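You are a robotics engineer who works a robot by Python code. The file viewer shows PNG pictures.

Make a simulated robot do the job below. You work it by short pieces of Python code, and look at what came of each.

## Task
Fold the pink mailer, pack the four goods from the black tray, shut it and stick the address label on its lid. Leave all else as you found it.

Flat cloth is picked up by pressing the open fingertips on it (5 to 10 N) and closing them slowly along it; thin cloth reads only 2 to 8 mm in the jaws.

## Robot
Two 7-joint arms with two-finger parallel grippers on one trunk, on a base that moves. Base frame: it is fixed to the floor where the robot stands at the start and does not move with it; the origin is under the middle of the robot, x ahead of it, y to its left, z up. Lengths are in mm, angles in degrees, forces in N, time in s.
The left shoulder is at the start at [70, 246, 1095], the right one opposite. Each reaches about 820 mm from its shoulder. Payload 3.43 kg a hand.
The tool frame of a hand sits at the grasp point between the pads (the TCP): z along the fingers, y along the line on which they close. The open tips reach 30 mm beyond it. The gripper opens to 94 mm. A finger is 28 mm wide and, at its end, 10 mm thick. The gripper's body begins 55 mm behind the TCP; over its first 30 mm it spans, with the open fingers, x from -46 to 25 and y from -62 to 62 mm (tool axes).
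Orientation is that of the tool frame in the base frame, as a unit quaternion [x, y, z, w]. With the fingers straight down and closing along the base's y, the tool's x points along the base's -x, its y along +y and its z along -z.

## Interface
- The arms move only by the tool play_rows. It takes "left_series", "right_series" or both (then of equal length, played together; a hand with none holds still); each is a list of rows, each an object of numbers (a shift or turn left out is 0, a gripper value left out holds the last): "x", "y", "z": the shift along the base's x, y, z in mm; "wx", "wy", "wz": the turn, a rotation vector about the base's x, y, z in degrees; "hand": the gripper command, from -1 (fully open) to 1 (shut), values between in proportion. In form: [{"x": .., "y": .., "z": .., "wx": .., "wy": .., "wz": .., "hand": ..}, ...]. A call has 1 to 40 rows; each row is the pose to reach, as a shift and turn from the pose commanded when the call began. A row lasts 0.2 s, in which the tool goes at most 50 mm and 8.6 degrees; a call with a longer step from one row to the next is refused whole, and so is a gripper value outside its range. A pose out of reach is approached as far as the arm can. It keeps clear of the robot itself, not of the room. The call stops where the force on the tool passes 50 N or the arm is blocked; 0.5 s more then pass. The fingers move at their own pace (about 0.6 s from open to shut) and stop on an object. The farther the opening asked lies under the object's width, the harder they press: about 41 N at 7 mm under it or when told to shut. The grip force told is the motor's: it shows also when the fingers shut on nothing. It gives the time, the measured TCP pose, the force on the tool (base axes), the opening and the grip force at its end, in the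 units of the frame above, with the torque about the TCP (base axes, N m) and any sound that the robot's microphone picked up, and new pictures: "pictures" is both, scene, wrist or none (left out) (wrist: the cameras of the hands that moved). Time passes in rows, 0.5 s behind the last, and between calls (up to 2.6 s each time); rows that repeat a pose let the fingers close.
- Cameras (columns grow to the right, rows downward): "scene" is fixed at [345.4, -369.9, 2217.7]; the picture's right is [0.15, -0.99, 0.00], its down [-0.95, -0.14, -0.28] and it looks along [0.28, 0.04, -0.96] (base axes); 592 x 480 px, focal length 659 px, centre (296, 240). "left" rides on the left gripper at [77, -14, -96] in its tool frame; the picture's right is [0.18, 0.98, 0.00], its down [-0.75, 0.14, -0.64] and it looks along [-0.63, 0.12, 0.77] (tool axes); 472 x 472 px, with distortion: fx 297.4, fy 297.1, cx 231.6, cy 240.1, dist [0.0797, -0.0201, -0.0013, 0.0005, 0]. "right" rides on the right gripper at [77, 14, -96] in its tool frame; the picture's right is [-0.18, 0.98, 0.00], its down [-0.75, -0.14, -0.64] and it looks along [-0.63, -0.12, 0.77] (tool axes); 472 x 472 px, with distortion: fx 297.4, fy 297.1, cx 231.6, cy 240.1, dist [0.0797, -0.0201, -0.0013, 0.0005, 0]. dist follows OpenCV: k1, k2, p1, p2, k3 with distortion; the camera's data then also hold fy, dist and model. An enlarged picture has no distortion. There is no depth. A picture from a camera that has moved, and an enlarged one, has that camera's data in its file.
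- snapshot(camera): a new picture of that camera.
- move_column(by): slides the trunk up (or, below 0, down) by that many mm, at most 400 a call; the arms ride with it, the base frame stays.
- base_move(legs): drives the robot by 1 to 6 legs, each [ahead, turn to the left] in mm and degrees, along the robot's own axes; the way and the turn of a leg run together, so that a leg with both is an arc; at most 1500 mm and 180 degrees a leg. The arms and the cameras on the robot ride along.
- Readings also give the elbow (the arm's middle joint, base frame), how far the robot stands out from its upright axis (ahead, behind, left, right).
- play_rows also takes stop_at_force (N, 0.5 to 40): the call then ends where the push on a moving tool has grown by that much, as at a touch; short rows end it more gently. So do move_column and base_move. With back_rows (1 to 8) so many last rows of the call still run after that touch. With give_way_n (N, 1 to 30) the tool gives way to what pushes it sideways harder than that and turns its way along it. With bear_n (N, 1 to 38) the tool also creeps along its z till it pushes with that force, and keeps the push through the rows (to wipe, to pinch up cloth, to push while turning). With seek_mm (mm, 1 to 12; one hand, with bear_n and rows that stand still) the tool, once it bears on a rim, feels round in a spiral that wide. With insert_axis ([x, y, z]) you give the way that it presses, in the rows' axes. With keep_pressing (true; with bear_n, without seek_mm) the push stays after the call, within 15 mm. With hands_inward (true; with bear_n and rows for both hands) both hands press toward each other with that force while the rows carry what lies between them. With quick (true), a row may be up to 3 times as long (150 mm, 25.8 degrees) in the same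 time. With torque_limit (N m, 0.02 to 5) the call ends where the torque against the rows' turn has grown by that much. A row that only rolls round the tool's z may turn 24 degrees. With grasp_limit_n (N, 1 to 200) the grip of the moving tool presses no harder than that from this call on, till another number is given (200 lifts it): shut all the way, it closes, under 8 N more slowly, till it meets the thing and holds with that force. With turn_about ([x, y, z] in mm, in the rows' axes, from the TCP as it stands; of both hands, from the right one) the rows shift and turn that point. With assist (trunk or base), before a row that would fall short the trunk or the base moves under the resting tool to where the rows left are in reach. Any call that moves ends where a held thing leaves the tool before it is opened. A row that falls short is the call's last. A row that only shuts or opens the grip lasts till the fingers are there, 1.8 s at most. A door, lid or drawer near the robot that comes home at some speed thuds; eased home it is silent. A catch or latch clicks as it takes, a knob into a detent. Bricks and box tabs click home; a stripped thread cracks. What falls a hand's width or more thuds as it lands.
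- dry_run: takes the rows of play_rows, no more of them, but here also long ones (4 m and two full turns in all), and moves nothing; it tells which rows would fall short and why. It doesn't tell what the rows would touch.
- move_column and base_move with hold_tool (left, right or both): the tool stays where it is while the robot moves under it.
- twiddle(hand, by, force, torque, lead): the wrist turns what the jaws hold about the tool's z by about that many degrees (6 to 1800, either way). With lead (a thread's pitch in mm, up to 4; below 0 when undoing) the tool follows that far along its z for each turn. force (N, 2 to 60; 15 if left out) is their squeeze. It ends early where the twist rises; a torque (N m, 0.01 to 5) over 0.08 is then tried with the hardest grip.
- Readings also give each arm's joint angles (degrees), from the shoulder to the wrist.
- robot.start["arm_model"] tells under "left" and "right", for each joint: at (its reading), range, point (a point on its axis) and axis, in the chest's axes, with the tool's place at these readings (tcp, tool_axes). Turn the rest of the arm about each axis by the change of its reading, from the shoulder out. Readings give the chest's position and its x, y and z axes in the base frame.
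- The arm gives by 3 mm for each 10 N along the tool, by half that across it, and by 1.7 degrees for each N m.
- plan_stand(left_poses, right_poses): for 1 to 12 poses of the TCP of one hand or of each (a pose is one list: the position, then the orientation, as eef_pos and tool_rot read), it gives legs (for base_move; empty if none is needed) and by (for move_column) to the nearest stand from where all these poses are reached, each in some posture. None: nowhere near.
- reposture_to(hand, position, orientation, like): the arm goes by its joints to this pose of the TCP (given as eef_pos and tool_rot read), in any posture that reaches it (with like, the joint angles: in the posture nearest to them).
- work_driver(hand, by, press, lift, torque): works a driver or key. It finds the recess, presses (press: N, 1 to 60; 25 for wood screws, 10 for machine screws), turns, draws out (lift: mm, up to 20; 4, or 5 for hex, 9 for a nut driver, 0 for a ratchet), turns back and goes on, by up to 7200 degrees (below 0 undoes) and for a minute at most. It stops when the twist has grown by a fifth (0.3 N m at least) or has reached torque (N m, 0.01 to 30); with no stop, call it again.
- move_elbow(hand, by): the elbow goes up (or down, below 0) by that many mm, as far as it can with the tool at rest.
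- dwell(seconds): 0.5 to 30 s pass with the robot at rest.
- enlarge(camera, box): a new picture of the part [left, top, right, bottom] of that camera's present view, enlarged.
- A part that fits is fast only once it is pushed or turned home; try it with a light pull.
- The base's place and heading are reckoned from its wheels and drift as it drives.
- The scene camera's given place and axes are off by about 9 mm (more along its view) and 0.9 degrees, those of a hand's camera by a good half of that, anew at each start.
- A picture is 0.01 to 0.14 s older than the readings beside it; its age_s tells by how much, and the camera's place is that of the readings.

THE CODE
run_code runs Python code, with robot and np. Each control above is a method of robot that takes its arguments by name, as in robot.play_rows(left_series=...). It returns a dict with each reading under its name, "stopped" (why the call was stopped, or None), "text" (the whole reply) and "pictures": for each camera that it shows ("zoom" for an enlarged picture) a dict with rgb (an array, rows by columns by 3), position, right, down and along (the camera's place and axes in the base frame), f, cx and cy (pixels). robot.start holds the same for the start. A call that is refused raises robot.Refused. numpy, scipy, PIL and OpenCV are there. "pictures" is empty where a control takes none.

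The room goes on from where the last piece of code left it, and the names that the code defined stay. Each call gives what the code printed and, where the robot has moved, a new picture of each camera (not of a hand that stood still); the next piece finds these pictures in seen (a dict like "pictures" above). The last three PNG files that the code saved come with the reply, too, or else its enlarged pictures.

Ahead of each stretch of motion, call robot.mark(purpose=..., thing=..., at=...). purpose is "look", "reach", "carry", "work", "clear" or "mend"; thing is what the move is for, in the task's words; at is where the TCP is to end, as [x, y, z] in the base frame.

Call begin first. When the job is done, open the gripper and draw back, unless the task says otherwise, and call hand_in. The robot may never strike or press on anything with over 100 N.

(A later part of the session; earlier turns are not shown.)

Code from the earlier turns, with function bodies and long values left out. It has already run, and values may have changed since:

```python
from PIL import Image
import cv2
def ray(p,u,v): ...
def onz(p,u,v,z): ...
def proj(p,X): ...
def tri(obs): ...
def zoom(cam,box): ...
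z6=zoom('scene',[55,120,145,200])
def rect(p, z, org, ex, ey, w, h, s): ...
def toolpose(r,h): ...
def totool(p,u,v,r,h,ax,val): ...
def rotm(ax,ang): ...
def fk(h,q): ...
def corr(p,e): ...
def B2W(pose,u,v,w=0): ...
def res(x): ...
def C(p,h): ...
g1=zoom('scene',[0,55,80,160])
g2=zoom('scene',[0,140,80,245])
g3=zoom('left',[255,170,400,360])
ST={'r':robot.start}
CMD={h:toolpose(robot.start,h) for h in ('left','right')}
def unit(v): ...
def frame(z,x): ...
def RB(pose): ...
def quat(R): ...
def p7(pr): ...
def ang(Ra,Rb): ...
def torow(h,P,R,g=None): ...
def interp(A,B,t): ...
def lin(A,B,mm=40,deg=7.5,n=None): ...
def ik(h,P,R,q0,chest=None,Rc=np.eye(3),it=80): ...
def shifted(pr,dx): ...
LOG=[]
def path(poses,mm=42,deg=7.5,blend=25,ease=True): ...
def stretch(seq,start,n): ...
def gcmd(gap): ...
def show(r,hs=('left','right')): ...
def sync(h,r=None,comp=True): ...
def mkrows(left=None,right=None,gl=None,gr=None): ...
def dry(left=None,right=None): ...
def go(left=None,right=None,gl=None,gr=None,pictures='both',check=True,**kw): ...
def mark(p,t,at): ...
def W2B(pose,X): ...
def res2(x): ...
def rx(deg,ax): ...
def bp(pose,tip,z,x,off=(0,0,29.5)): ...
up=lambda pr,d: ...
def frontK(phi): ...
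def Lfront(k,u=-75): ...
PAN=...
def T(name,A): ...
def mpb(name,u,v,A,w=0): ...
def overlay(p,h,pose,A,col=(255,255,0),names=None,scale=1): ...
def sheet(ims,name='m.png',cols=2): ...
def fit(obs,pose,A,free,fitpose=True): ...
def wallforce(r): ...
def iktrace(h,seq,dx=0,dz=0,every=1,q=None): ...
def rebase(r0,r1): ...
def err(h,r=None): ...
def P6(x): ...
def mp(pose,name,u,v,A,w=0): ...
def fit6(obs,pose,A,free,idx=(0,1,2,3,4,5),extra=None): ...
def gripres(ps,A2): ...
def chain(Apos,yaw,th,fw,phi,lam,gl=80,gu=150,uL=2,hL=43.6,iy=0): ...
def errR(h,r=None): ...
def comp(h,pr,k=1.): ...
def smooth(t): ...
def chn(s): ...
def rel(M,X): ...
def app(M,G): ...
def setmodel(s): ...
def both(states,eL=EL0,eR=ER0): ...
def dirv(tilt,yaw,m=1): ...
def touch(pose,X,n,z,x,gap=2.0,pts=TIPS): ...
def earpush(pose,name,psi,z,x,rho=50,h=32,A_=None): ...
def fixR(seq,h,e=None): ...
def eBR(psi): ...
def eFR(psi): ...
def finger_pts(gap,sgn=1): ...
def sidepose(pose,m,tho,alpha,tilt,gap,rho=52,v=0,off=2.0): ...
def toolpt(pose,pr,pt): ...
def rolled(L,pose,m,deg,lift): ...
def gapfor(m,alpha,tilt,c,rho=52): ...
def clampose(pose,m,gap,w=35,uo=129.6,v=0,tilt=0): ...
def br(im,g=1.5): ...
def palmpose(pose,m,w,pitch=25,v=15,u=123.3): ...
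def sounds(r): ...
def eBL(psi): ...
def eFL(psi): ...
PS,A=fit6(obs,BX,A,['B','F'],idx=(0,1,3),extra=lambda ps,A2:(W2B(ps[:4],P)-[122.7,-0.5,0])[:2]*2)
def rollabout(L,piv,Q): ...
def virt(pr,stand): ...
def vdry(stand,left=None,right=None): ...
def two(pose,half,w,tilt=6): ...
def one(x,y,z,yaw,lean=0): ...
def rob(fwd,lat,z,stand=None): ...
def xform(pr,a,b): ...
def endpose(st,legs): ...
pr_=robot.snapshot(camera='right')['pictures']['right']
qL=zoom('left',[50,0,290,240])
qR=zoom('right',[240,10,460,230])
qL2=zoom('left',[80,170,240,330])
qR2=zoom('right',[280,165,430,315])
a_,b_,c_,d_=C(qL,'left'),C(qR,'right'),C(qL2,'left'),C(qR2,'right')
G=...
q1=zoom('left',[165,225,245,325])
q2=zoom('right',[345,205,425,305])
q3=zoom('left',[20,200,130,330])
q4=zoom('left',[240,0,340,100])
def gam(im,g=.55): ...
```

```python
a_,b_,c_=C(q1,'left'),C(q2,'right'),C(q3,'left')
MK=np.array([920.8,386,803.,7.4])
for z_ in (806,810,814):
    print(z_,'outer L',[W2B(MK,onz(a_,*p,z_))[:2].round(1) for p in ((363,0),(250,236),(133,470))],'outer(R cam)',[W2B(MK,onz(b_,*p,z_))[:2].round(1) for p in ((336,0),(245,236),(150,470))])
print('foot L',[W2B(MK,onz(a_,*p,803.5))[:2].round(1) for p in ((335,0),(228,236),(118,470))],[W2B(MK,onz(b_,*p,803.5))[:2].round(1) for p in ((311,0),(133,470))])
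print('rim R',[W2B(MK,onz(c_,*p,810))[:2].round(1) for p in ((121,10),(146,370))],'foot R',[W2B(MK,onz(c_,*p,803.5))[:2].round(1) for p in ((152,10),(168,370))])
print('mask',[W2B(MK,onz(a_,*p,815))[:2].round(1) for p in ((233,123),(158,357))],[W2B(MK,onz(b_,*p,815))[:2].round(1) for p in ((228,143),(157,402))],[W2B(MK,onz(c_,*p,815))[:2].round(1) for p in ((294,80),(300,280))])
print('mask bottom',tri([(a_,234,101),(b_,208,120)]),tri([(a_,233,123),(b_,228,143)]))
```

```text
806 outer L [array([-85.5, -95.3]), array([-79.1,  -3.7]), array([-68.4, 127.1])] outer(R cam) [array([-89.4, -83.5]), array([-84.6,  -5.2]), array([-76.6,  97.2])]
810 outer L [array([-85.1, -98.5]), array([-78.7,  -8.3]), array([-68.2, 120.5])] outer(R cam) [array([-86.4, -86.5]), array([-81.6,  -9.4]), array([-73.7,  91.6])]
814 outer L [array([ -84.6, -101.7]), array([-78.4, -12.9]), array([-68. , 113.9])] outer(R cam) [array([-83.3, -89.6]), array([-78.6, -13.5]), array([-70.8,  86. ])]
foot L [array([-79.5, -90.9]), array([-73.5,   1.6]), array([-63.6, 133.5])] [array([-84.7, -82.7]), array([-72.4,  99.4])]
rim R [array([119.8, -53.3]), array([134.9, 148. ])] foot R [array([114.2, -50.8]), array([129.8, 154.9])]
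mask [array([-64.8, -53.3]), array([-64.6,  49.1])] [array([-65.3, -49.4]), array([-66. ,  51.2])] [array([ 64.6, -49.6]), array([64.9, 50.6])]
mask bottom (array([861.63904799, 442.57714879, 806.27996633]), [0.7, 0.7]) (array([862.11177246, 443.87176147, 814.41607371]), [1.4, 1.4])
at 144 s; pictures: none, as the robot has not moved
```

```python
MK=np.array([920.8,386,805.,7.4])
sync('left',comp=False);sync('right',comp=False)
def tipat(pose,u,v,w,tilt,m): return bp(pose,(u,v,w),dirv(tilt,0,m),(0,-1,0))
Rt=tipat(MK,50,0,20,3,1);Lt=tipat(MK,-86,0,50,3,-1)
pr=path([CMD['right'],up(Rt,75),Rt],blend=70,mm=36);pl=path([CMD['left'],up(Lt,55),Lt],blend=70,mm=36)
mark('reach','sheet mask',Rt[0])
r=go(pl,pr,gl=.96,gr=.96);print(r['right_elbow'])
print(toolpt(MK,toolpose(r,'right'),(0,0,29.5)),toolpt(MK,toolpose(r,'left'),(0,0,29.5)))
def drawpts(p,h,pts,im=None):
    im=(gam(p['rgb'],.7) if im is None else im).copy();q=C(p,h)
    for X in pts:
        uv=proj(q,X)
        if abs(uv).max()<3000: cv2.circle(im,(int(round(uv[0])),int(round(uv[1]))),1,(255,255,0),-1)
    return im
def rectpts(pose,a,b,w,n=12): return [B2W(pose,*p,w) for t in np.linspace(-1,1,n) for p in ((a*t,b),(a*t,-b),(a,b*t),(-a,b*t))]
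sheet([drawpts(r['pictures'][h],h,rectpts(MK,65,49,9.8)) for h in ('left','right')])
```

```text
t 146.1 stopped: None
  left P [908.9 475.7 884.4] err [-0.6  2.9 -0.1] 0.1 F [-1.2, 0.5, -0.4] M [-0.02, -0.02, -0.01] gap 1.7 0.0 q [93.1, 18.2, 79.7, 53.4, -48.8, -99.6, 59.7]
  right P [925.6 335.8 855.9] err [-1.8  0.9  1.4] 0.4 F [-0.5, 0.0, -0.5] M [0.03, 0.0, -0.01] gap 2.4 0.1 q [95.5, -4.0, 62.3, 39.2, -35.7, -89.7, 70.0]
  extra {"left joints allow a turn about the tool's z of": [240.0, -120.0], "right joints allow a turn about the tool's z of": [110.0, -250.0]}
[702.8, 86.3, 1105.0]
[49.03562843 -1.79650498 21.43171352] [-88.89340823  -0.29107338  49.94302874]
at 146 s; pictures: scene, right, left, m.png
```

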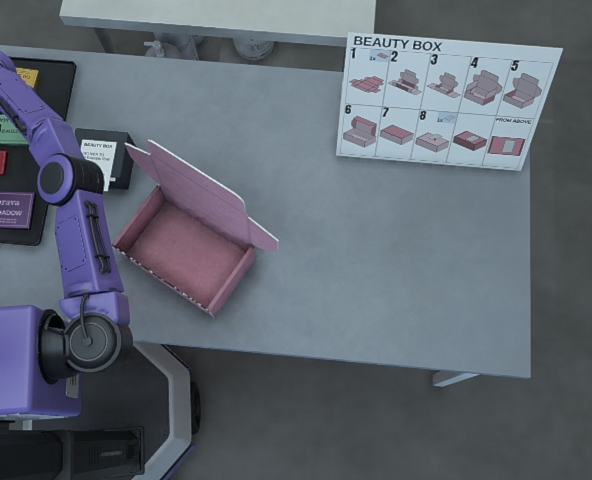

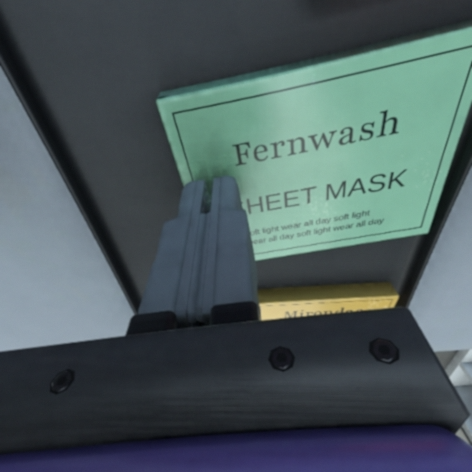

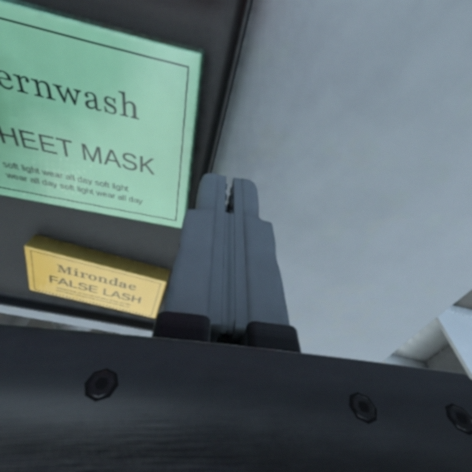

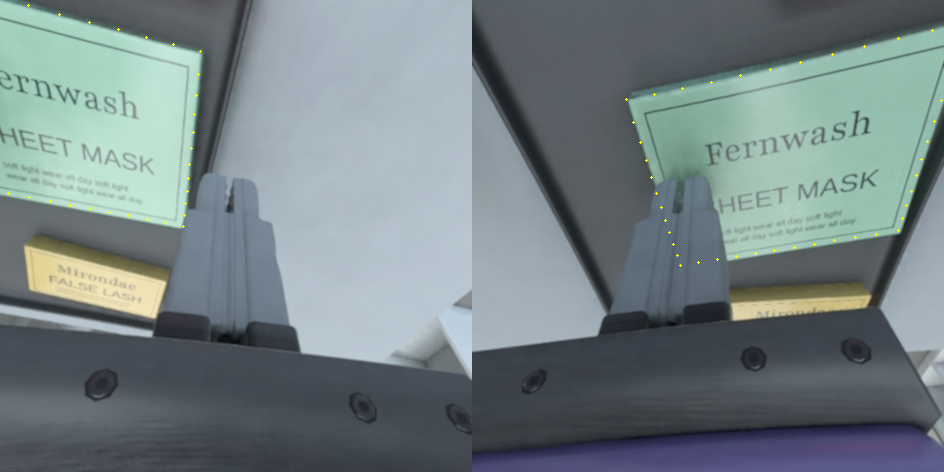

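```python
sync('right',comp=False)
tg=tipat(MK,47,0,4,3,1)
mark('reach','sheet mask',tg[0]+[0,0,6])
r=go(None,lin(CMD['right'],tg,n=4),stop_at_force=3,pictures='none');print(toolpt(MK,toolpose(r,'right'),(0,0,29.5)))
c0=CMD['right'];d=RB(MK)@[23,0,0]
seq=[c0]*3+[(c0[0]+d*t,c0[1]) for t in (.15,.4,.65,.88,1)]
mark('work','sheet mask',seq[-1][0])
r=go(None,seq,bear_n=6,insert_axis=[0,0,-1]);print(toolpt(MK,toolpose(r,'right'),(0,0,29.5)))
MK2=MK.copy();MK2[:3]+=d
pl_=robot.snapshot(camera='left')['pictures']['left'];pr_=robot.snapshot(camera='right')['pictures']['right']
sheet([drawpts(p,h,rectpts(MK2,65,49,9.8)) for h,p in (('left',pl_),('right',pr_))])
```

```text
t 147.3 stopped: stopped in row 4 (right hand): the force on the tool changed by as much as was asked; the commanded pose now lies on the row's line, as far along as the tool got
  left P [909.2 475.5 884.5] err [-0.3  2.7  0. ] 0.1 F [0.3, 0.3, 0.8] M [-0.01, -0.02, 0.01] gap 1.7 0.1 q [93.1, 18.2, 79.8, 53.4, -48.9, -99.6, 59.6]
  right P [925.6 337.1 846.5] err [ 0.  -0.1  0.1] 0.0 F [0.2, -0.8, 0.3] M [-0.01, 0.02, 0.02] gap 2.4 0.0 q [94.6, -4.2, 61.8, 38.7, -35.9, -88.3, 69.0]
  extra {"right joints allow a turn about the tool's z of": [110.0, -250.0], 'stopped in row 4 (right hand)': "the force on the tool changed by as much as was asked; the commanded pose now lies on the row's line, as far along as the tool got"}
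[47.45121211 -1.61229243 12.0468202 ]
t 149.6 stopped: None
  left P [908.7 475.8 884.9] err [-0.8  3.   0.4] 0.1 F [0.5, 1.2, 0.5] M [-0.02, -0.03, 0.03] gap 1.7 0.1 q [93.1, 18.2, 79.8, 53.4, -48.9, -99.6, 59.6]
  right P [928.6 315.6 846.5] err [0.2 0.2 2. ] 0.0 F [1.1, 1.7, 6.7] M [0.05, 0.02, -0.05] gap 2.1 0.0 q [96.7, 0.8, 60.5, 45.9, -36.7, -85.4, 69.3]
  extra {"right joints allow a turn about the tool's z of": [120.0, -250.0]}
[69.10462271 -1.3368784  12.04981425]
at 150 s; pictures: scene, right, m.png
```

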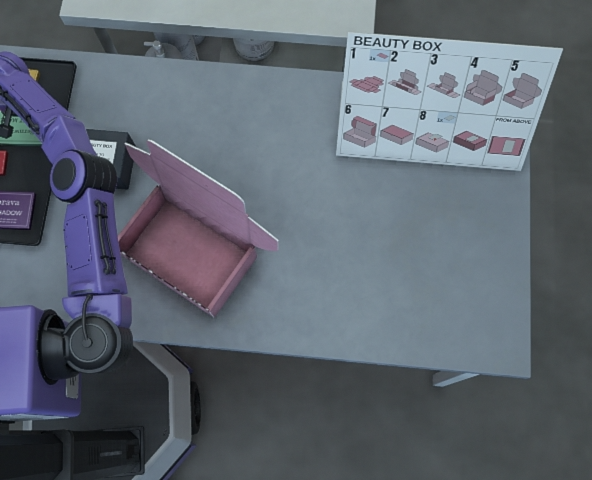

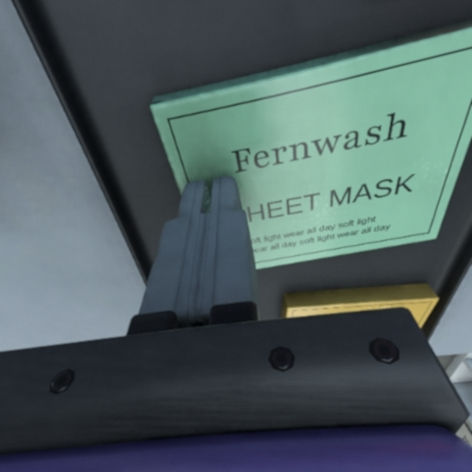

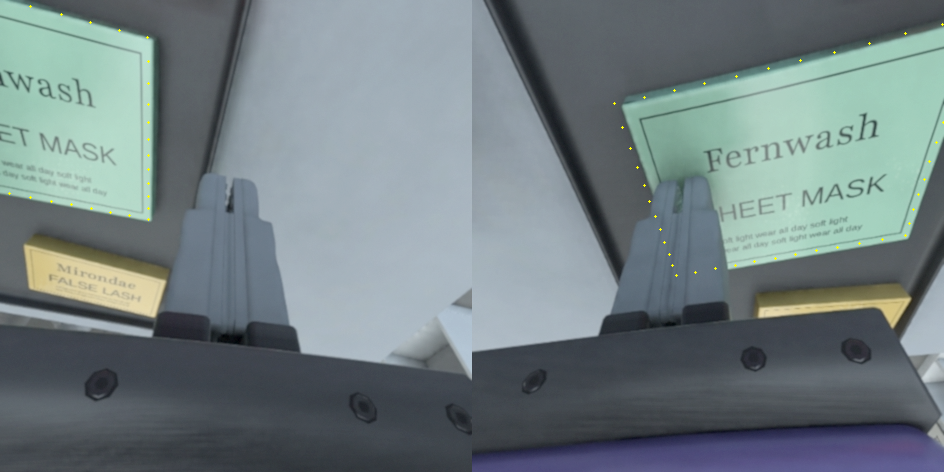

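```python
MK[:3]+=RB(MK)@[20.7,0,0]
sync('left',comp=False);sync('right')
Rg=tipat(MK,80,0,2.2,3,1);Lg=tipat(MK,-79,0,1.5,3,-1)
pr=path([CMD['right'],up(CMD['right'],12),up(Rg,20),up(Rg,6)],blend=10,mm=14);pl=path([CMD['left'],up(Lg,28),up(Lg,6)],blend=20,mm=14)
mark('reach','sheet mask',Rg[0])
r=go(pl,pr,stop_at_force=6,pictures='none')
print(toolpt(MK,toolpose(r,'right'),(0,0,29.5)),toolpt(MK,toolpose(r,'left'),(0,0,29.5)))
sync('left',comp=False);sync('right',comp=False)
r=go(lin(CMD['left'],Lg,n=2)+[Lg]*2,lin(CMD['right'],Rg,n=2)+[Rg]*2)
print(toolpt(MK,toolpose(r,'right'),(0,0,29.5)),toolpt(MK,toolpose(r,'left'),(0,0,29.5)))
sheet([drawpts(r['pictures'][h],h,rectpts(MK,65,49,10.5)) for h in ('left','right')])
```

```text
t 152.9 stopped: None
  left P [913.1 444.9 843.1] err [ 0.  -0.4  1.1] 0.1 F [0.6, 0.4, 0.1] M [-0.05, -0.02, 0.02] gap 1.7 0.0 q [89.8, 13.2, 77.2, 50.1, -51.1, -93.9, 58.6]
  right P [935.4 282.7 840.8] err [ 1.4 -1.9 -1.9] 0.4 F [0.3, 0.7, 0.1] M [0.0, -0.02, -0.02] gap 2.5 0.0 q [98.5, 6.3, 58.6, 52.3, -37.5, -82.7, 67.9]
  extra {"left joints allow a turn about the tool's z of": [230.0, -120.0], "right joints allow a turn about the tool's z of": [130.0, -250.0]}
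[81.96897966  1.22569215  6.3462857 ] [-7.85639702e+01 -3.03517407e-02  8.64008356e+00]
t 153.8 stopped: None
  left P [912.  443.6 835.2] err [-1.1 -1.7 -0.8] 0.1 F [0.5, -1.0, -0.2] M [-0.01, 0.0, -0.02] gap 1.7 0.2 q [89.2, 13.2, 76.8, 50.0, -51.5, -92.8, 58.1]
  right P [932.9 285.1 836.6] err [-1.1  0.5 -0.1] 0.4 F [-0.4, 0.2, -0.6] M [0.02, 0.01, -0.01] gap 2.5 0.1 q [98.2, 5.8, 58.2, 52.2, -37.8, -82.5, 67.7]
  extra {'left_mean force': [-0.13, -0.43, -0.07], 'right_mean force': [0.52, 0.02, -0.12], "left joints allow a turn about the tool's z of": [230.0, -120.0], "right joints allow a turn about the tool's z of": [130.0, -250.0]}
[79.50452524 -0.90842769  2.1340155 ] [-77.41647281  -1.28862429   0.74008356]
at 154 s; pictures: scene, right, left, m.png
```

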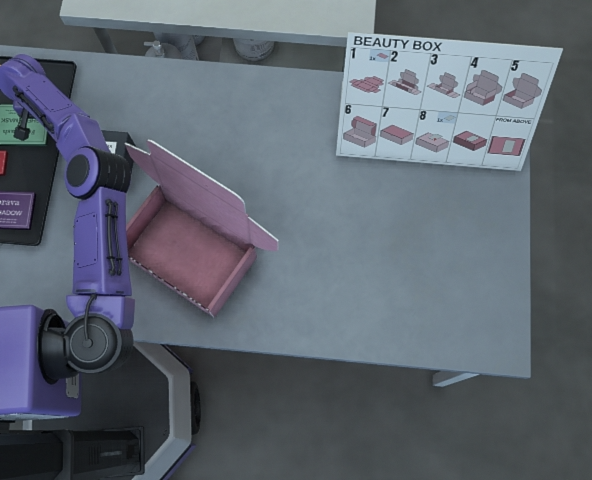

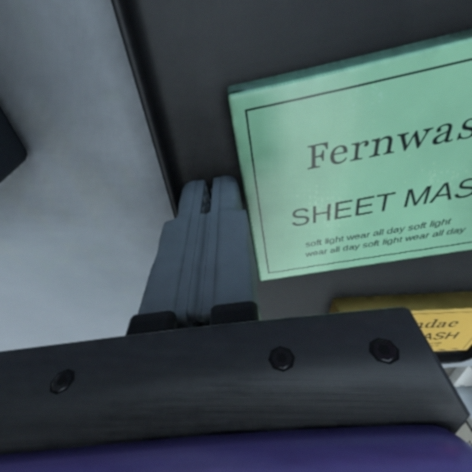

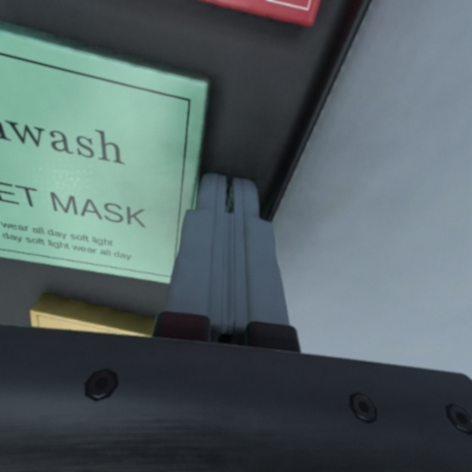

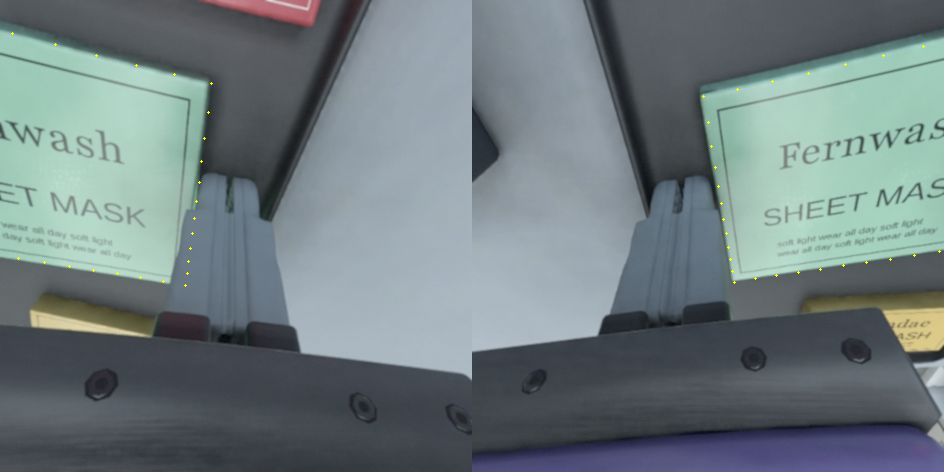

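```python
sync('left',comp=False);sync('right',comp=False)
eu=RB(MK)[:,0]
L0=(CMD['left'][0]+eu*1.5,CMD['left'][1]);R0=(CMD['right'][0]-eu*3.2+[0,0,-1],CMD['right'][1])
mark('reach','sheet mask',R0[0])
r=go([L0],[R0],pictures='none')
mid=lambda:[float(v) for v in (CMD['left'][0]-CMD['right'][0])/2+[0,0,-25]]
zs=[0,0,0,0,0,2,7,15,24,30]
mark('carry','sheet mask',R0[0]+[0,0,30])
r=go([up(L0,z_) for z_ in zs],[up(R0,z_) for z_ in zs],bear_n=8,hands_inward=True,turn_about=mid());sounds(r)
print(toolpt(MK,toolpose(r,'right'),(0,0,29.5)),toolpt(MK,toolpose(r,'left'),(0,0,29.5)))
sheet([drawpts(r['pictures'][h],h,rectpts(MK,65,49,10.5+30)) for h in ('left','right')])
```

```text
t 154.4 stopped: None
  left P [912.9 443.9 835.2] err [0.7 1.8 0. ] 0.0 F [0.2, 0.3, -1.0] M [0.0, 0.01, -0.02] gap 1.7 0.1 q [89.2, 13.0, 76.7, 49.8, -51.5, -92.8, 58.1]
  right P [933.1 287.1 835.9] err [ 0.6 -1.2  0.3] 0.0 F [0.7, -1.3, 0.7] M [-0.01, 0.0, 0.02] gap 2.5 0.1 q [97.9, 5.1, 58.2, 51.2, -37.6, -82.7, 67.7]
  extra {"left joints allow a turn about the tool's z of": [230.0, -120.0], "right joints allow a turn about the tool's z of": [130.0, -250.0]}
t 156.9 stopped: None
  left P [914.3 441.1 864.9] err [-0.1  1.1  0.1] 0.0 F [-0.9, 7.4, 0.1] M [0.2, -0.01, 0.02] gap 0.8 0.2 q [92.7, 13.1, 76.0, 51.0, -48.5, -95.8, 60.4]
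  right P [932.9 290.1 866.2] err [ 0.1 -1.3 -0.2] 0.0 F [0.9, -8.4, -0.8] M [-0.23, -0.01, -0.03] gap 1.8 0.0 q [101.1, 4.8, 58.1, 51.6, -34.7, -85.9, 69.1]
  extra {"left joints allow a turn about the tool's z of": [240.0, -140.0], "right joints allow a turn about the tool's z of": [120.0, -250.0]}
[]
[74.8415326  -0.28272638 31.72128083] [-74.93134056   0.74920875  30.42652851]
at 157 s; pictures: scene, right, left, m.png
```

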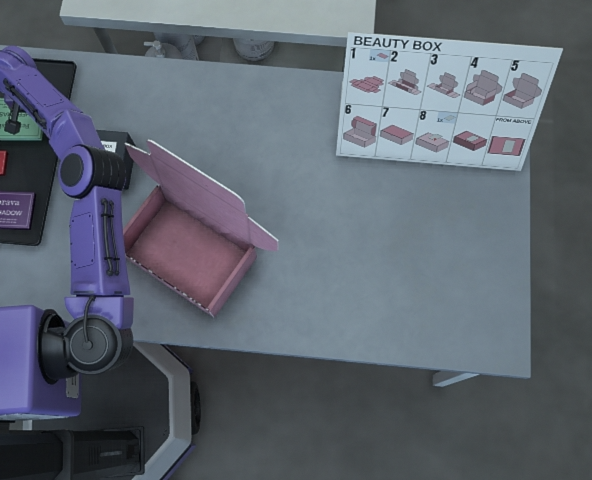

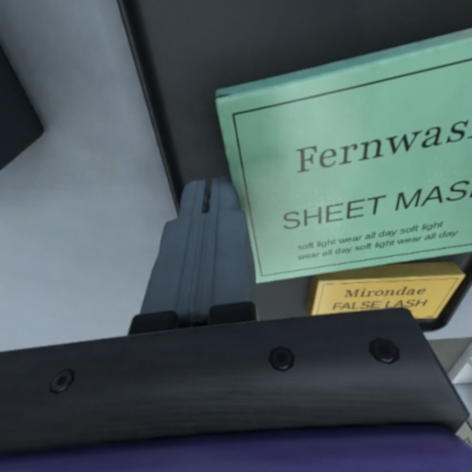

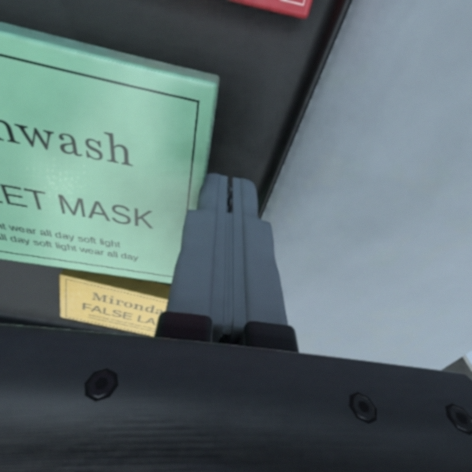

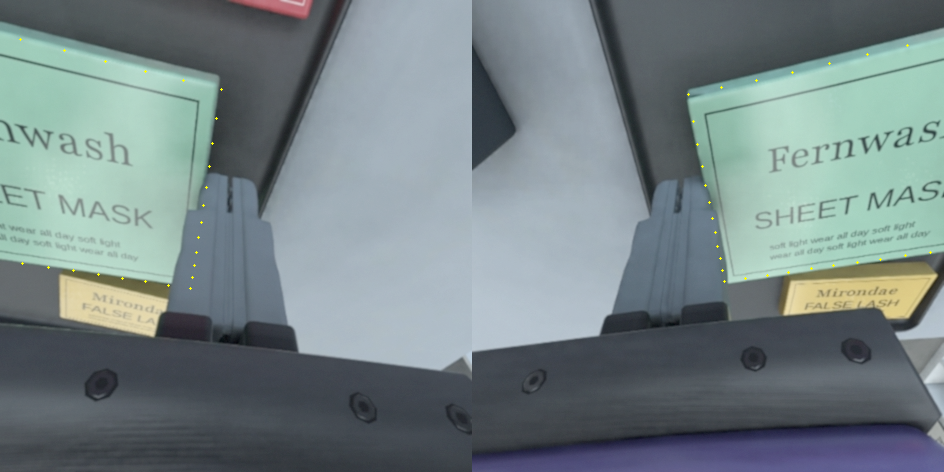

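```python
def pairpose():
    l,r_=toolpose(ST['r'],'left'),toolpose(ST['r'],'right');a_=l[0]+l[1]@[0,0,29.5];b_=r_[0]+r_[1]@[0,0,29.5];d=b_-a_
    return np.r_[(a_+b_)/2,np.degrees(np.arctan2(d[0],-d[1]))]
def carry2(ways,mm=20,**kw):
    p0=pairpose();L0,R0=CMD['left'],CMD['right']
    ps=path([(np.array(w_[:3]),rx(w_[3],(0,0,1))) for w_ in [p0]+ways],mm=mm,blend=50)
    ps=[np.r_[p[0],np.degrees(np.arctan2(p[1][1,0],p[1][0,0]))] for p in ps]
    # rows shift and turn the middle point, so both hands get the same rows
    rows=[dict(x=float(p[0]-p0[0]),y=float(p[1]-p0[1]),z=float(p[2]-p0[2]),wz=float(p[3]-p0[3])) for p in ps]
    ta=[float(v) for v in p0[:3]-toolpose(ST['r'],'right')[0]]
    dry([xform(L0,p0,p) for p in ps],[xform(R0,p0,p) for p in ps])
    r=robot.play_rows(left_series=rows,right_series=rows,bear_n=8,hands_inward=True,turn_about=ta,pictures='both',**kw);ST['r']=r;LOG.append(r)
    sync('left');sync('right');show(r);sounds(r);print('pair',pairpose().round(1));return r
p0=pairpose();print(p0)
tgt=np.r_[rob(400,-60,908),p0[3]]
mark('carry','sheet mask',tgt[:3]+RB(tgt)@[75,0,29])
r=carry2([np.r_[p0[:2]+[-15,0],905,p0[3]],tgt])
```

```text
[923.69158397 365.54697736 836.07390467   7.00523831]
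dry: every row is in reach
t 160.5 stopped: None
  left P [704.9 296.9 936.9] err [ 0. -0. -0.] 0.0 F [0.1, -0.1, 0.0] M [-0.04, -0.01, 0.01] gap 1.6 0.0 q [118.3, 21.7, 68.4, 109.8, -43.4, -82.6, 97.9]
  right P [722.7 162.2 938.9] err [-0.   0.1 -0.2] 0.0 F [-0.1, 0.7, -0.8] M [0.02, -0.02, -0.01] gap 2.5 0.0 q [140.1, 37.3, 45.3, 125.6, -41.0, -71.0, 90.0]
  extra {"left joints allow a turn about the tool's z of": [320.0, -130.0], "right joints allow a turn about the tool's z of": [150.0, -320.0], 'heard': 'thud'}
['heard: thud']
pair [713.9 229.5 908.4   7.6]
at 161 s; pictures: scene, right, left
```

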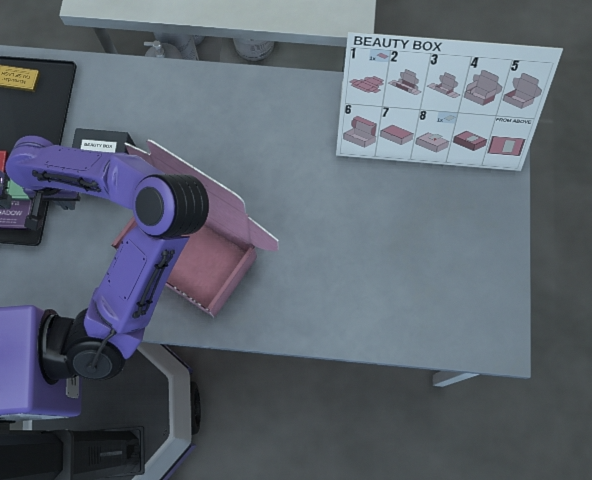

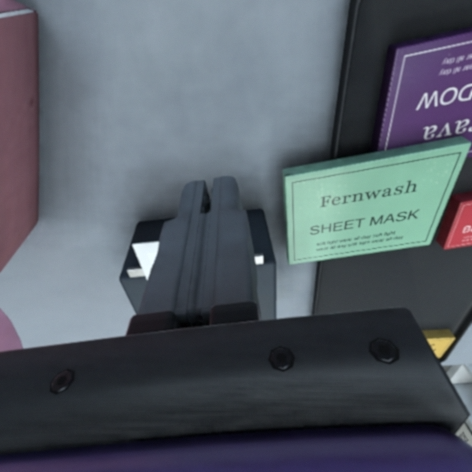

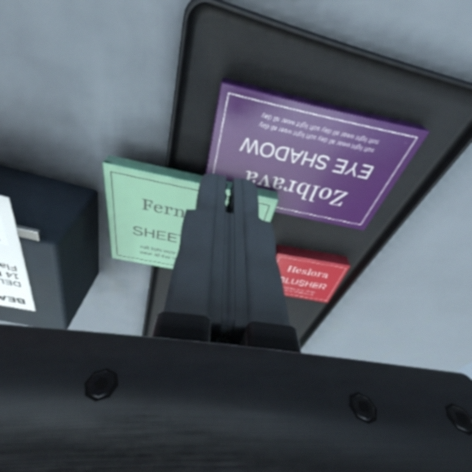

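```python
qL=zoom('left',[90,130,310,350]);qR=zoom('right',[265,110,472,317]);qL2=zoom('left',[190,60,440,310]);y1=zoom('scene',[0,110,150,250])
sheet([gam(qL['rgb'],.8),gam(qR['rgb'],.8),gam(qL2['rgb'],.8),y1['rgb']])
```

```text
at 161 s; pictures: m.png
```

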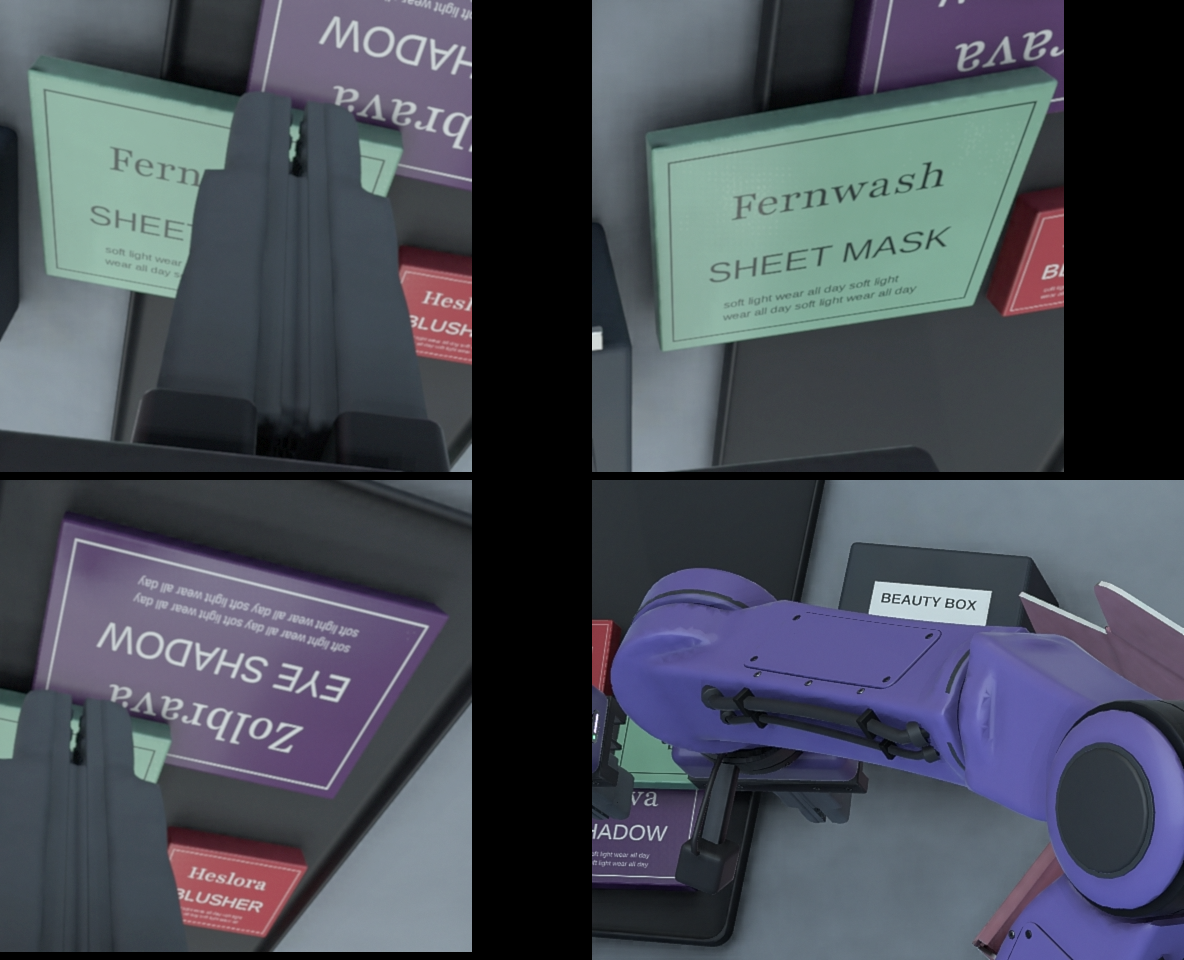

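```python
a_,b_,c_=C(qL,'left'),C(qR,'right'),C(qL2,'left')
cs=[tri([(a_,29,70),(b_,59,147)]),tri([(a_,47,274),(b_,73,351)]),tri([(a_,404,149),(b_,465,82)])]
print(cs)
nR,fR,nL=[c[0] for c in cs];fL=fR+nL-nR;print(fL,np.linalg.norm(nR-fR),np.linalg.norm(nR-nL),proj(b_,fL))
print('pal',onz(c_,447,131,817),onz(c_,334,319,817),'red',onz(c_,305,386,817.5))
pl_=C(seen['left'],'left');pr_=C(seen['right'],'right')
print('stand',tri([(pl_,98,196),(pr_,264,209)]),onz(pl_,98,196,801),onz(pl_,98,272,801),onz(pr_,276,262,873),onz(pl_,67,329,873),onz(pl_,40,232,873))
```

```text
[(array([752.86609728, 213.84065405, 829.27234986]), [0.7, 0.7]), (array([847.66354263, 226.14934621, 829.07666937]), [0.3, 0.3]), (array([738.83758551, 342.03303061, 828.95132103]), [0.0, 0.0])]
[833.63503086 354.34172277 828.75564053] 95.59339851140858 128.95808469717306 [390.07115156 305.04884712]
pal [664.12209951 413.2649571  817.        ] [748.28055563 424.71033318 817.        ] red [788.08367641 435.0626629  817.5       ]
stand (array([799.76842582, 202.95664469, 805.70050257]), [2.1, 2.1]) [806.05385813 201.15386758 801.        ] [906.92418941 205.02788598 801.        ] [799.23090155 202.43031578 873.        ] [904.56931849 207.06316774 873.        ] [792.39639225 192.20573799 873.        ]
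at 161 s; pictures: none, as the robot has not moved
```

```python
pS=robot.snapshot(camera='scene')['pictures']['scene']
pL=robot.snapshot(camera='left')['pictures']['left']
pR=robot.snapshot(camera='right')['pictures']['right']
Image.fromarray(cv2.resize(pS['rgb'],None,fx=2,fy=2,interpolation=cv2.INTER_CUBIC)).save('s.png')
sheet([cv2.resize(gam(pL['rgb'],.7),None,fx=1.5,fy=1.5),cv2.resize(gam(pR['rgb'],.7),None,fx=1.5,fy=1.5)],'w.png')
print(ST['r']['text'])
print({k:v for k,v in PAN.items()})
print(A)
```

```text
clock: 160.5
left_eef_pos: [704.9, 296.9, 936.9]
left_tool_rot: [-0.067, 0.997, -0.026, 0.002]
left_force: [0.1, -0.1, 0.0]
left_moment: [-0.04, -0.01, 0.01]
left_finger_gap: 1.6
left_finger_force: 0.0
left_joint angles: [118.3, 21.7, 68.4, 109.8, -43.4, -82.6, 97.9]
left_elbow: [552.5, 592.3, 1213.9]
right_eef_pos: [722.7, 162.2, 938.9]
right_tool_rot: [-0.067, 0.997, 0.024, 0.0]
right_force: [-0.1, 0.7, -0.8]
right_moment: [0.02, -0.02, -0.01]
right_finger_gap: 2.5
right_finger_force: 0.0
right_joint angles: [140.1, 37.3, 45.3, 125.6, -41.0, -71.0, 90.0]
right_elbow: [635.2, -140.8, 1265.0]
left joints allow a turn about the tool's z of: [320.0, -130.0]
right joints allow a turn about the tool's z of: [150.0, -320.0]
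trunk travel left (down, up): [-674.0, 166.0]
robot x, y, heading: [311.0, 200.5, 12.7]
stands out: [459.0, 272.0, 394.0, 482.0]
chest position: [310.7, 200.8, 1094.0]
chest axes: [[0.9754, 0.2205, 0.0], [-0.2205, 0.9754, 0.0001], [0.0, -0.0001, 1.0]]
heard: thud
{'base': (None, None, [(-127.5, -80.5), (127.5, -80.5), (127.5, 80.5), (-127.5, 80.5)]), 'F': ('base', ((0, -80.5), (-1, 0)), [(-124.5, -80.5), (-124.5, -159), (-11, -159), (0, -148), (11, -159), (124.5, -159), (124.5, -80.5)]), 'B': ('base', ((0, 80.5), (1, 0)), [(-124.5, 80.5), (-124.5, 159), (124.5, 159), (124.5, 80.5)]), 'lid': ('B', ((0, 159), (1, 0)), [(-116.5, 159), (-116.5, 316), (116.5, 316), (116.5, 159)]), 'tuck': ('lid', ((0, 316), (1, 0)), [(-111.5, 316), (-111.5, 372), (-106, 384), (-95, 388), (95, 388), (106, 384), (111.5, 372), (111.5, 316)]), 'eFR': ('F', ((124.5, 0), (0, -1)), [(124.5, -83), (196, -83), (200, -87), (200, -141), (175, -154), (124.5, -157)]), 'eBR': ('B', ((124.5, 0), (0, -1)), [(124.5, 83), (196, 83), (200, 87), (200, 141), (175, 154), (124.5, 157)]), 'wR': ('lid', ((116.5, 0), (0, -1)), [(116.5, 162), (133, 166), (150, 178), (168, 198), (186, 227), (186, 284.5), (116.5, 308)]), 'oR': ('base', ((127.5, 0), (0, -1)), [(127.5, -81), (207, -81), (207, 81), (127.5, 81)]), 'rR': ('oR', ((207, 0), (0, -1)), [(207, -77), (213, -77), (213, 77), (207, 77)]), 'iR': ('rR', ((213, 0), (0, -1)), [(213, -77), (290, -74.3), (290, 74.3), (213, 77)]), 'eFL': ('F', ((-124.5, 0), (0, 1)), [(-124.5, -83), (-196, -83), (-200, -87), (-200, -141), (-175, -154), (-124.5, -157)]), 'eBL': ('B', ((-124.5, 0), (0, 1)), [(-124.5, 83), (-196, 83), (-200, 87), (-200, 141), (-175, 154), (-124.5, 157)]), 'wL': ('lid', ((-116.5, 0), (0, 1)), [(-116.5, 162), (-133, 166), (-150, 178), (-168, 198), (-186, 227), (-186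, 284.5), (-116.5, 308)]), 'oL': ('base', ((-127.5, 0), (0, 1)), [(-127.5, -81), (-207, -81), (-207, 81), (-127.5, 81)]), 'rL': ('oL', ((-207, 0), (0, 1)), [(-207, -77), (-213, -77), (-213, 77), (-207, 77)]), 'iL': ('rL', ((-213, 0), (0, 1)), [(-213, -77), (-290, -74.3), (-290, 74.3), (-213, 77)])}
{'base': 0.0, 'F': 88, 'B': 85.5, 'lid': np.float64(-0.4088023285071023), 'tuck': 0.0, 'eFR': 90, 'eBR': 90, 'wR': 0, 'oR': 90, 'rR': 90, 'iR': 90, 'eFL': 90, 'eBL': 89, 'wL': 0.0, 'oL': 90, 'rL': 90, 'iL': 90}
at 161 s; pictures: s.png, w.png
```

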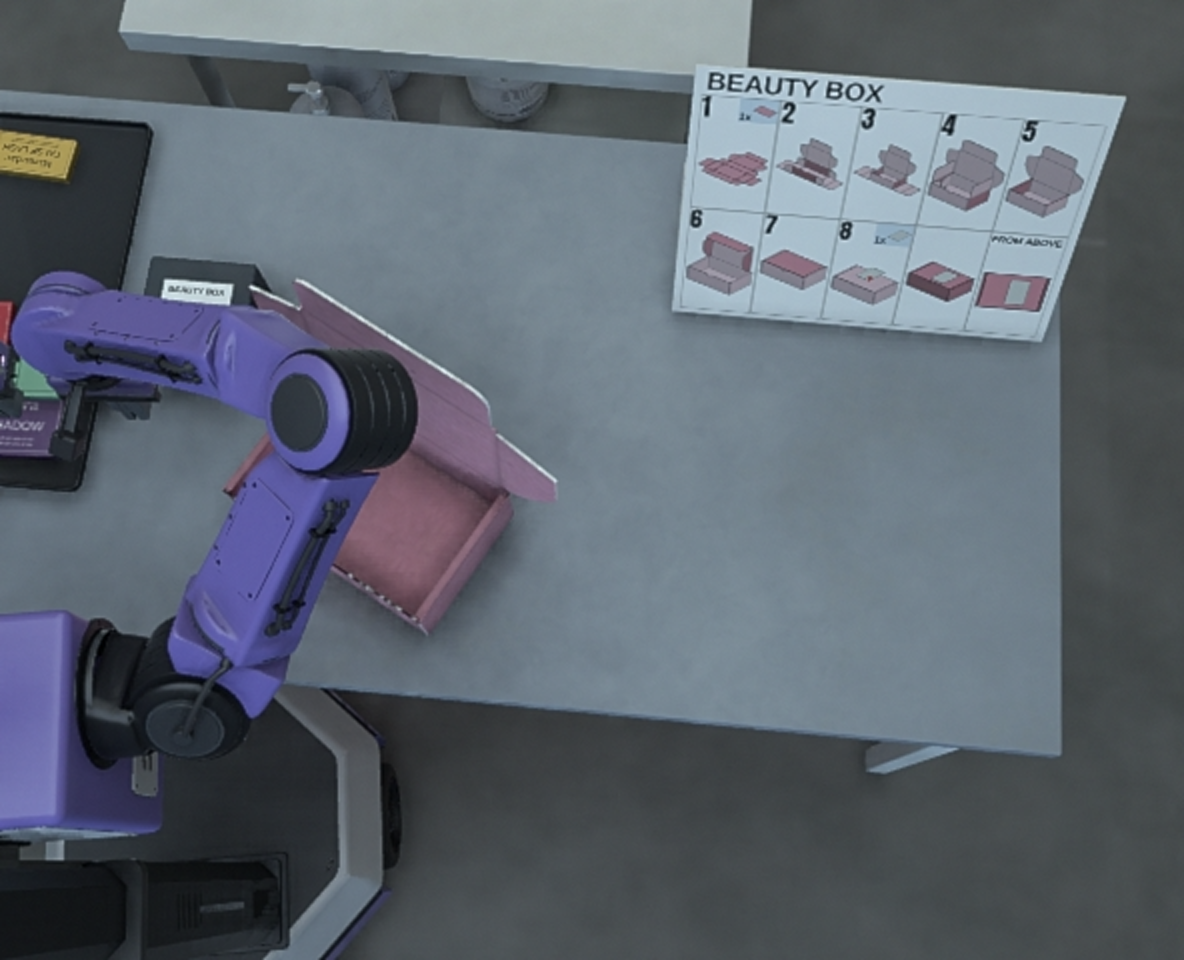

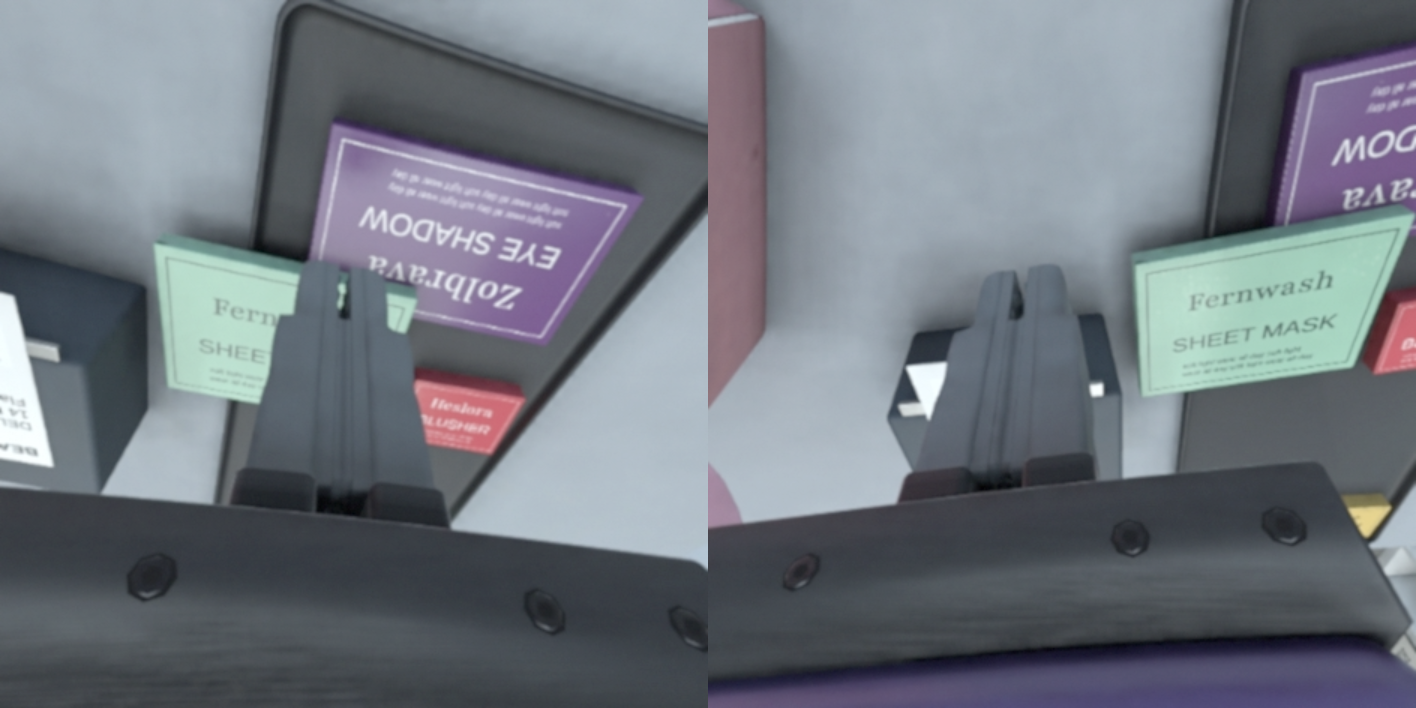

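```python
MK=[793,284,829,6.8];PLT=[713.5,352,817,6.5]
def outline(pose,a,b,n=24):
    cs=[B2W(pose,su*a,sv*b,0) for su,sv in [(-1,-1),(1,-1),(1,1),(-1,1)]]
    return [c0+(c1-c0)*t for c0,c1 in zip(cs,cs[1:]+cs[:1]) for t in np.linspace(0,1,n)]
pts=outline(MK,64.5,48)+outline(PLT,69,41.5)
sheet([cv2.resize(drawpts(pL,'left',pts)[40:320,80:460],None,fx=2,fy=2),cv2.resize(drawpts(pR,'right',pts)[0:280,92:472],None,fx=2,fy=2)],'w.png')
print(B2W(MK,0,0,0),B2W(MK,10,0,0),B2W(MK,0,10,0))
def gp(pose,u,v,w,lean=0): return bp(pose,(u,v,w),dirv(lean,0,-1),(-1,0,0))
press=gp(MK,-2,-10,4)
tgt=B2W(PLT,37,0,0);dvec=np.r_[tgt[:2]-np.array(MK[:2]),0];print('drag',dvec)
Rpark=(rob(320,-300,990),rx(12.7,(0,0,1))@frame((0,0,-1),(-1,0,0)))
pl=path([CMD['left'],up(press,45),press]);pr_=path([CMD['right'],Rpark])
print(len(pl),len(pr_))
dry(pl+[(press[0]+dvec,press[1]),gp(PLT,-50,0,20),gp(PLT,-50,0,-9)],None);dry(None,pr_)
```

```text
[793. 284. 829.] [794.18403968 274.07034492 829.        ] [802.92965508 285.18403968 829.        ]
drag [-75.31148109  31.23784134   0.        ]
14 6
dry: every row is in reach
dry: every row is in reach
at 161 s; pictures: scene, w.png
```

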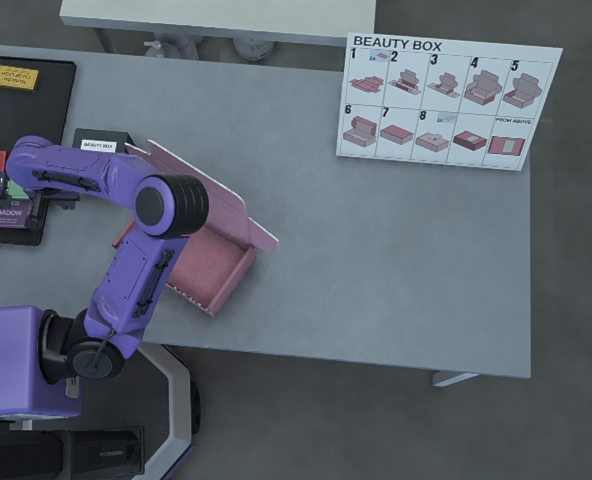

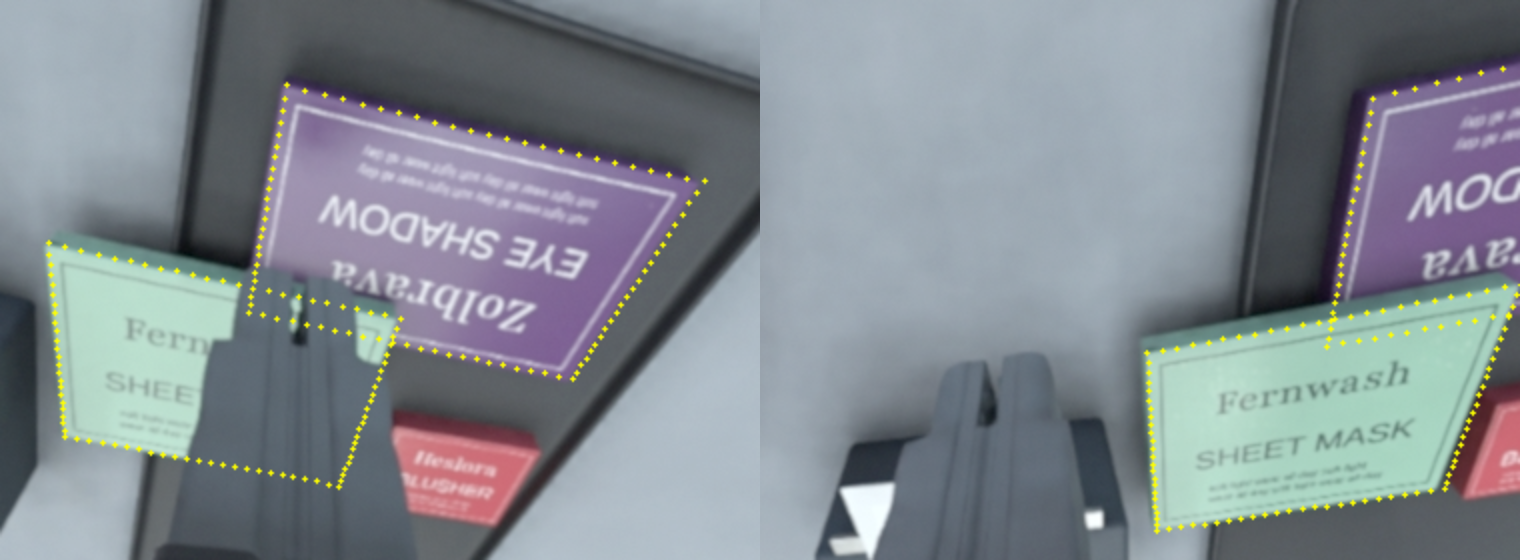

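```python
press=gp(MK,-2,-10,3)
pl=path([CMD['left'],up(press,40),press]);pr_=path([CMD['right'],Rpark],mm=28)
pr_=pr_+[pr_[-1]]*(len(pl)-len(pr_))
mark('mend','sheet mask',press[0])
r=go(pl,pr_,gl=gcmd(44));sounds(r)
pL=r['pictures']['left']
Image.fromarray(cv2.resize(drawpts(pL,'left',pts),None,fx=2,fy=2)).save('w.png')
```

```text
t 163.8 stopped: None
  left P [783.4 285.  863.1] err [0.6 0.2 1.6] 0.5 F [-0.4, 0.3, -0.6] M [-0.01, -0.03, 0.0] gap 43.9 0.0 q [90.9, 13.7, 81.8, 87.7, -58.6, -98.5, 7.6]
  right P [687.2 -21.8 988.9] err [-1.9  0.  -1.1] 0.2 F [0.6, -0.6, 0.2] M [0.02, -0.05, -0.02] gap 2.5 0.0 q [161.9, 92.6, 36.6, 141.0, -29.9, -129.9, 98.3]
  extra {"left joints allow a turn about the tool's z of": [190.0, -210.0], "right joints allow a turn about the tool's z of": [70.0, -270.0]}
[]
at 164 s; pictures: scene, right, left, w.png
```

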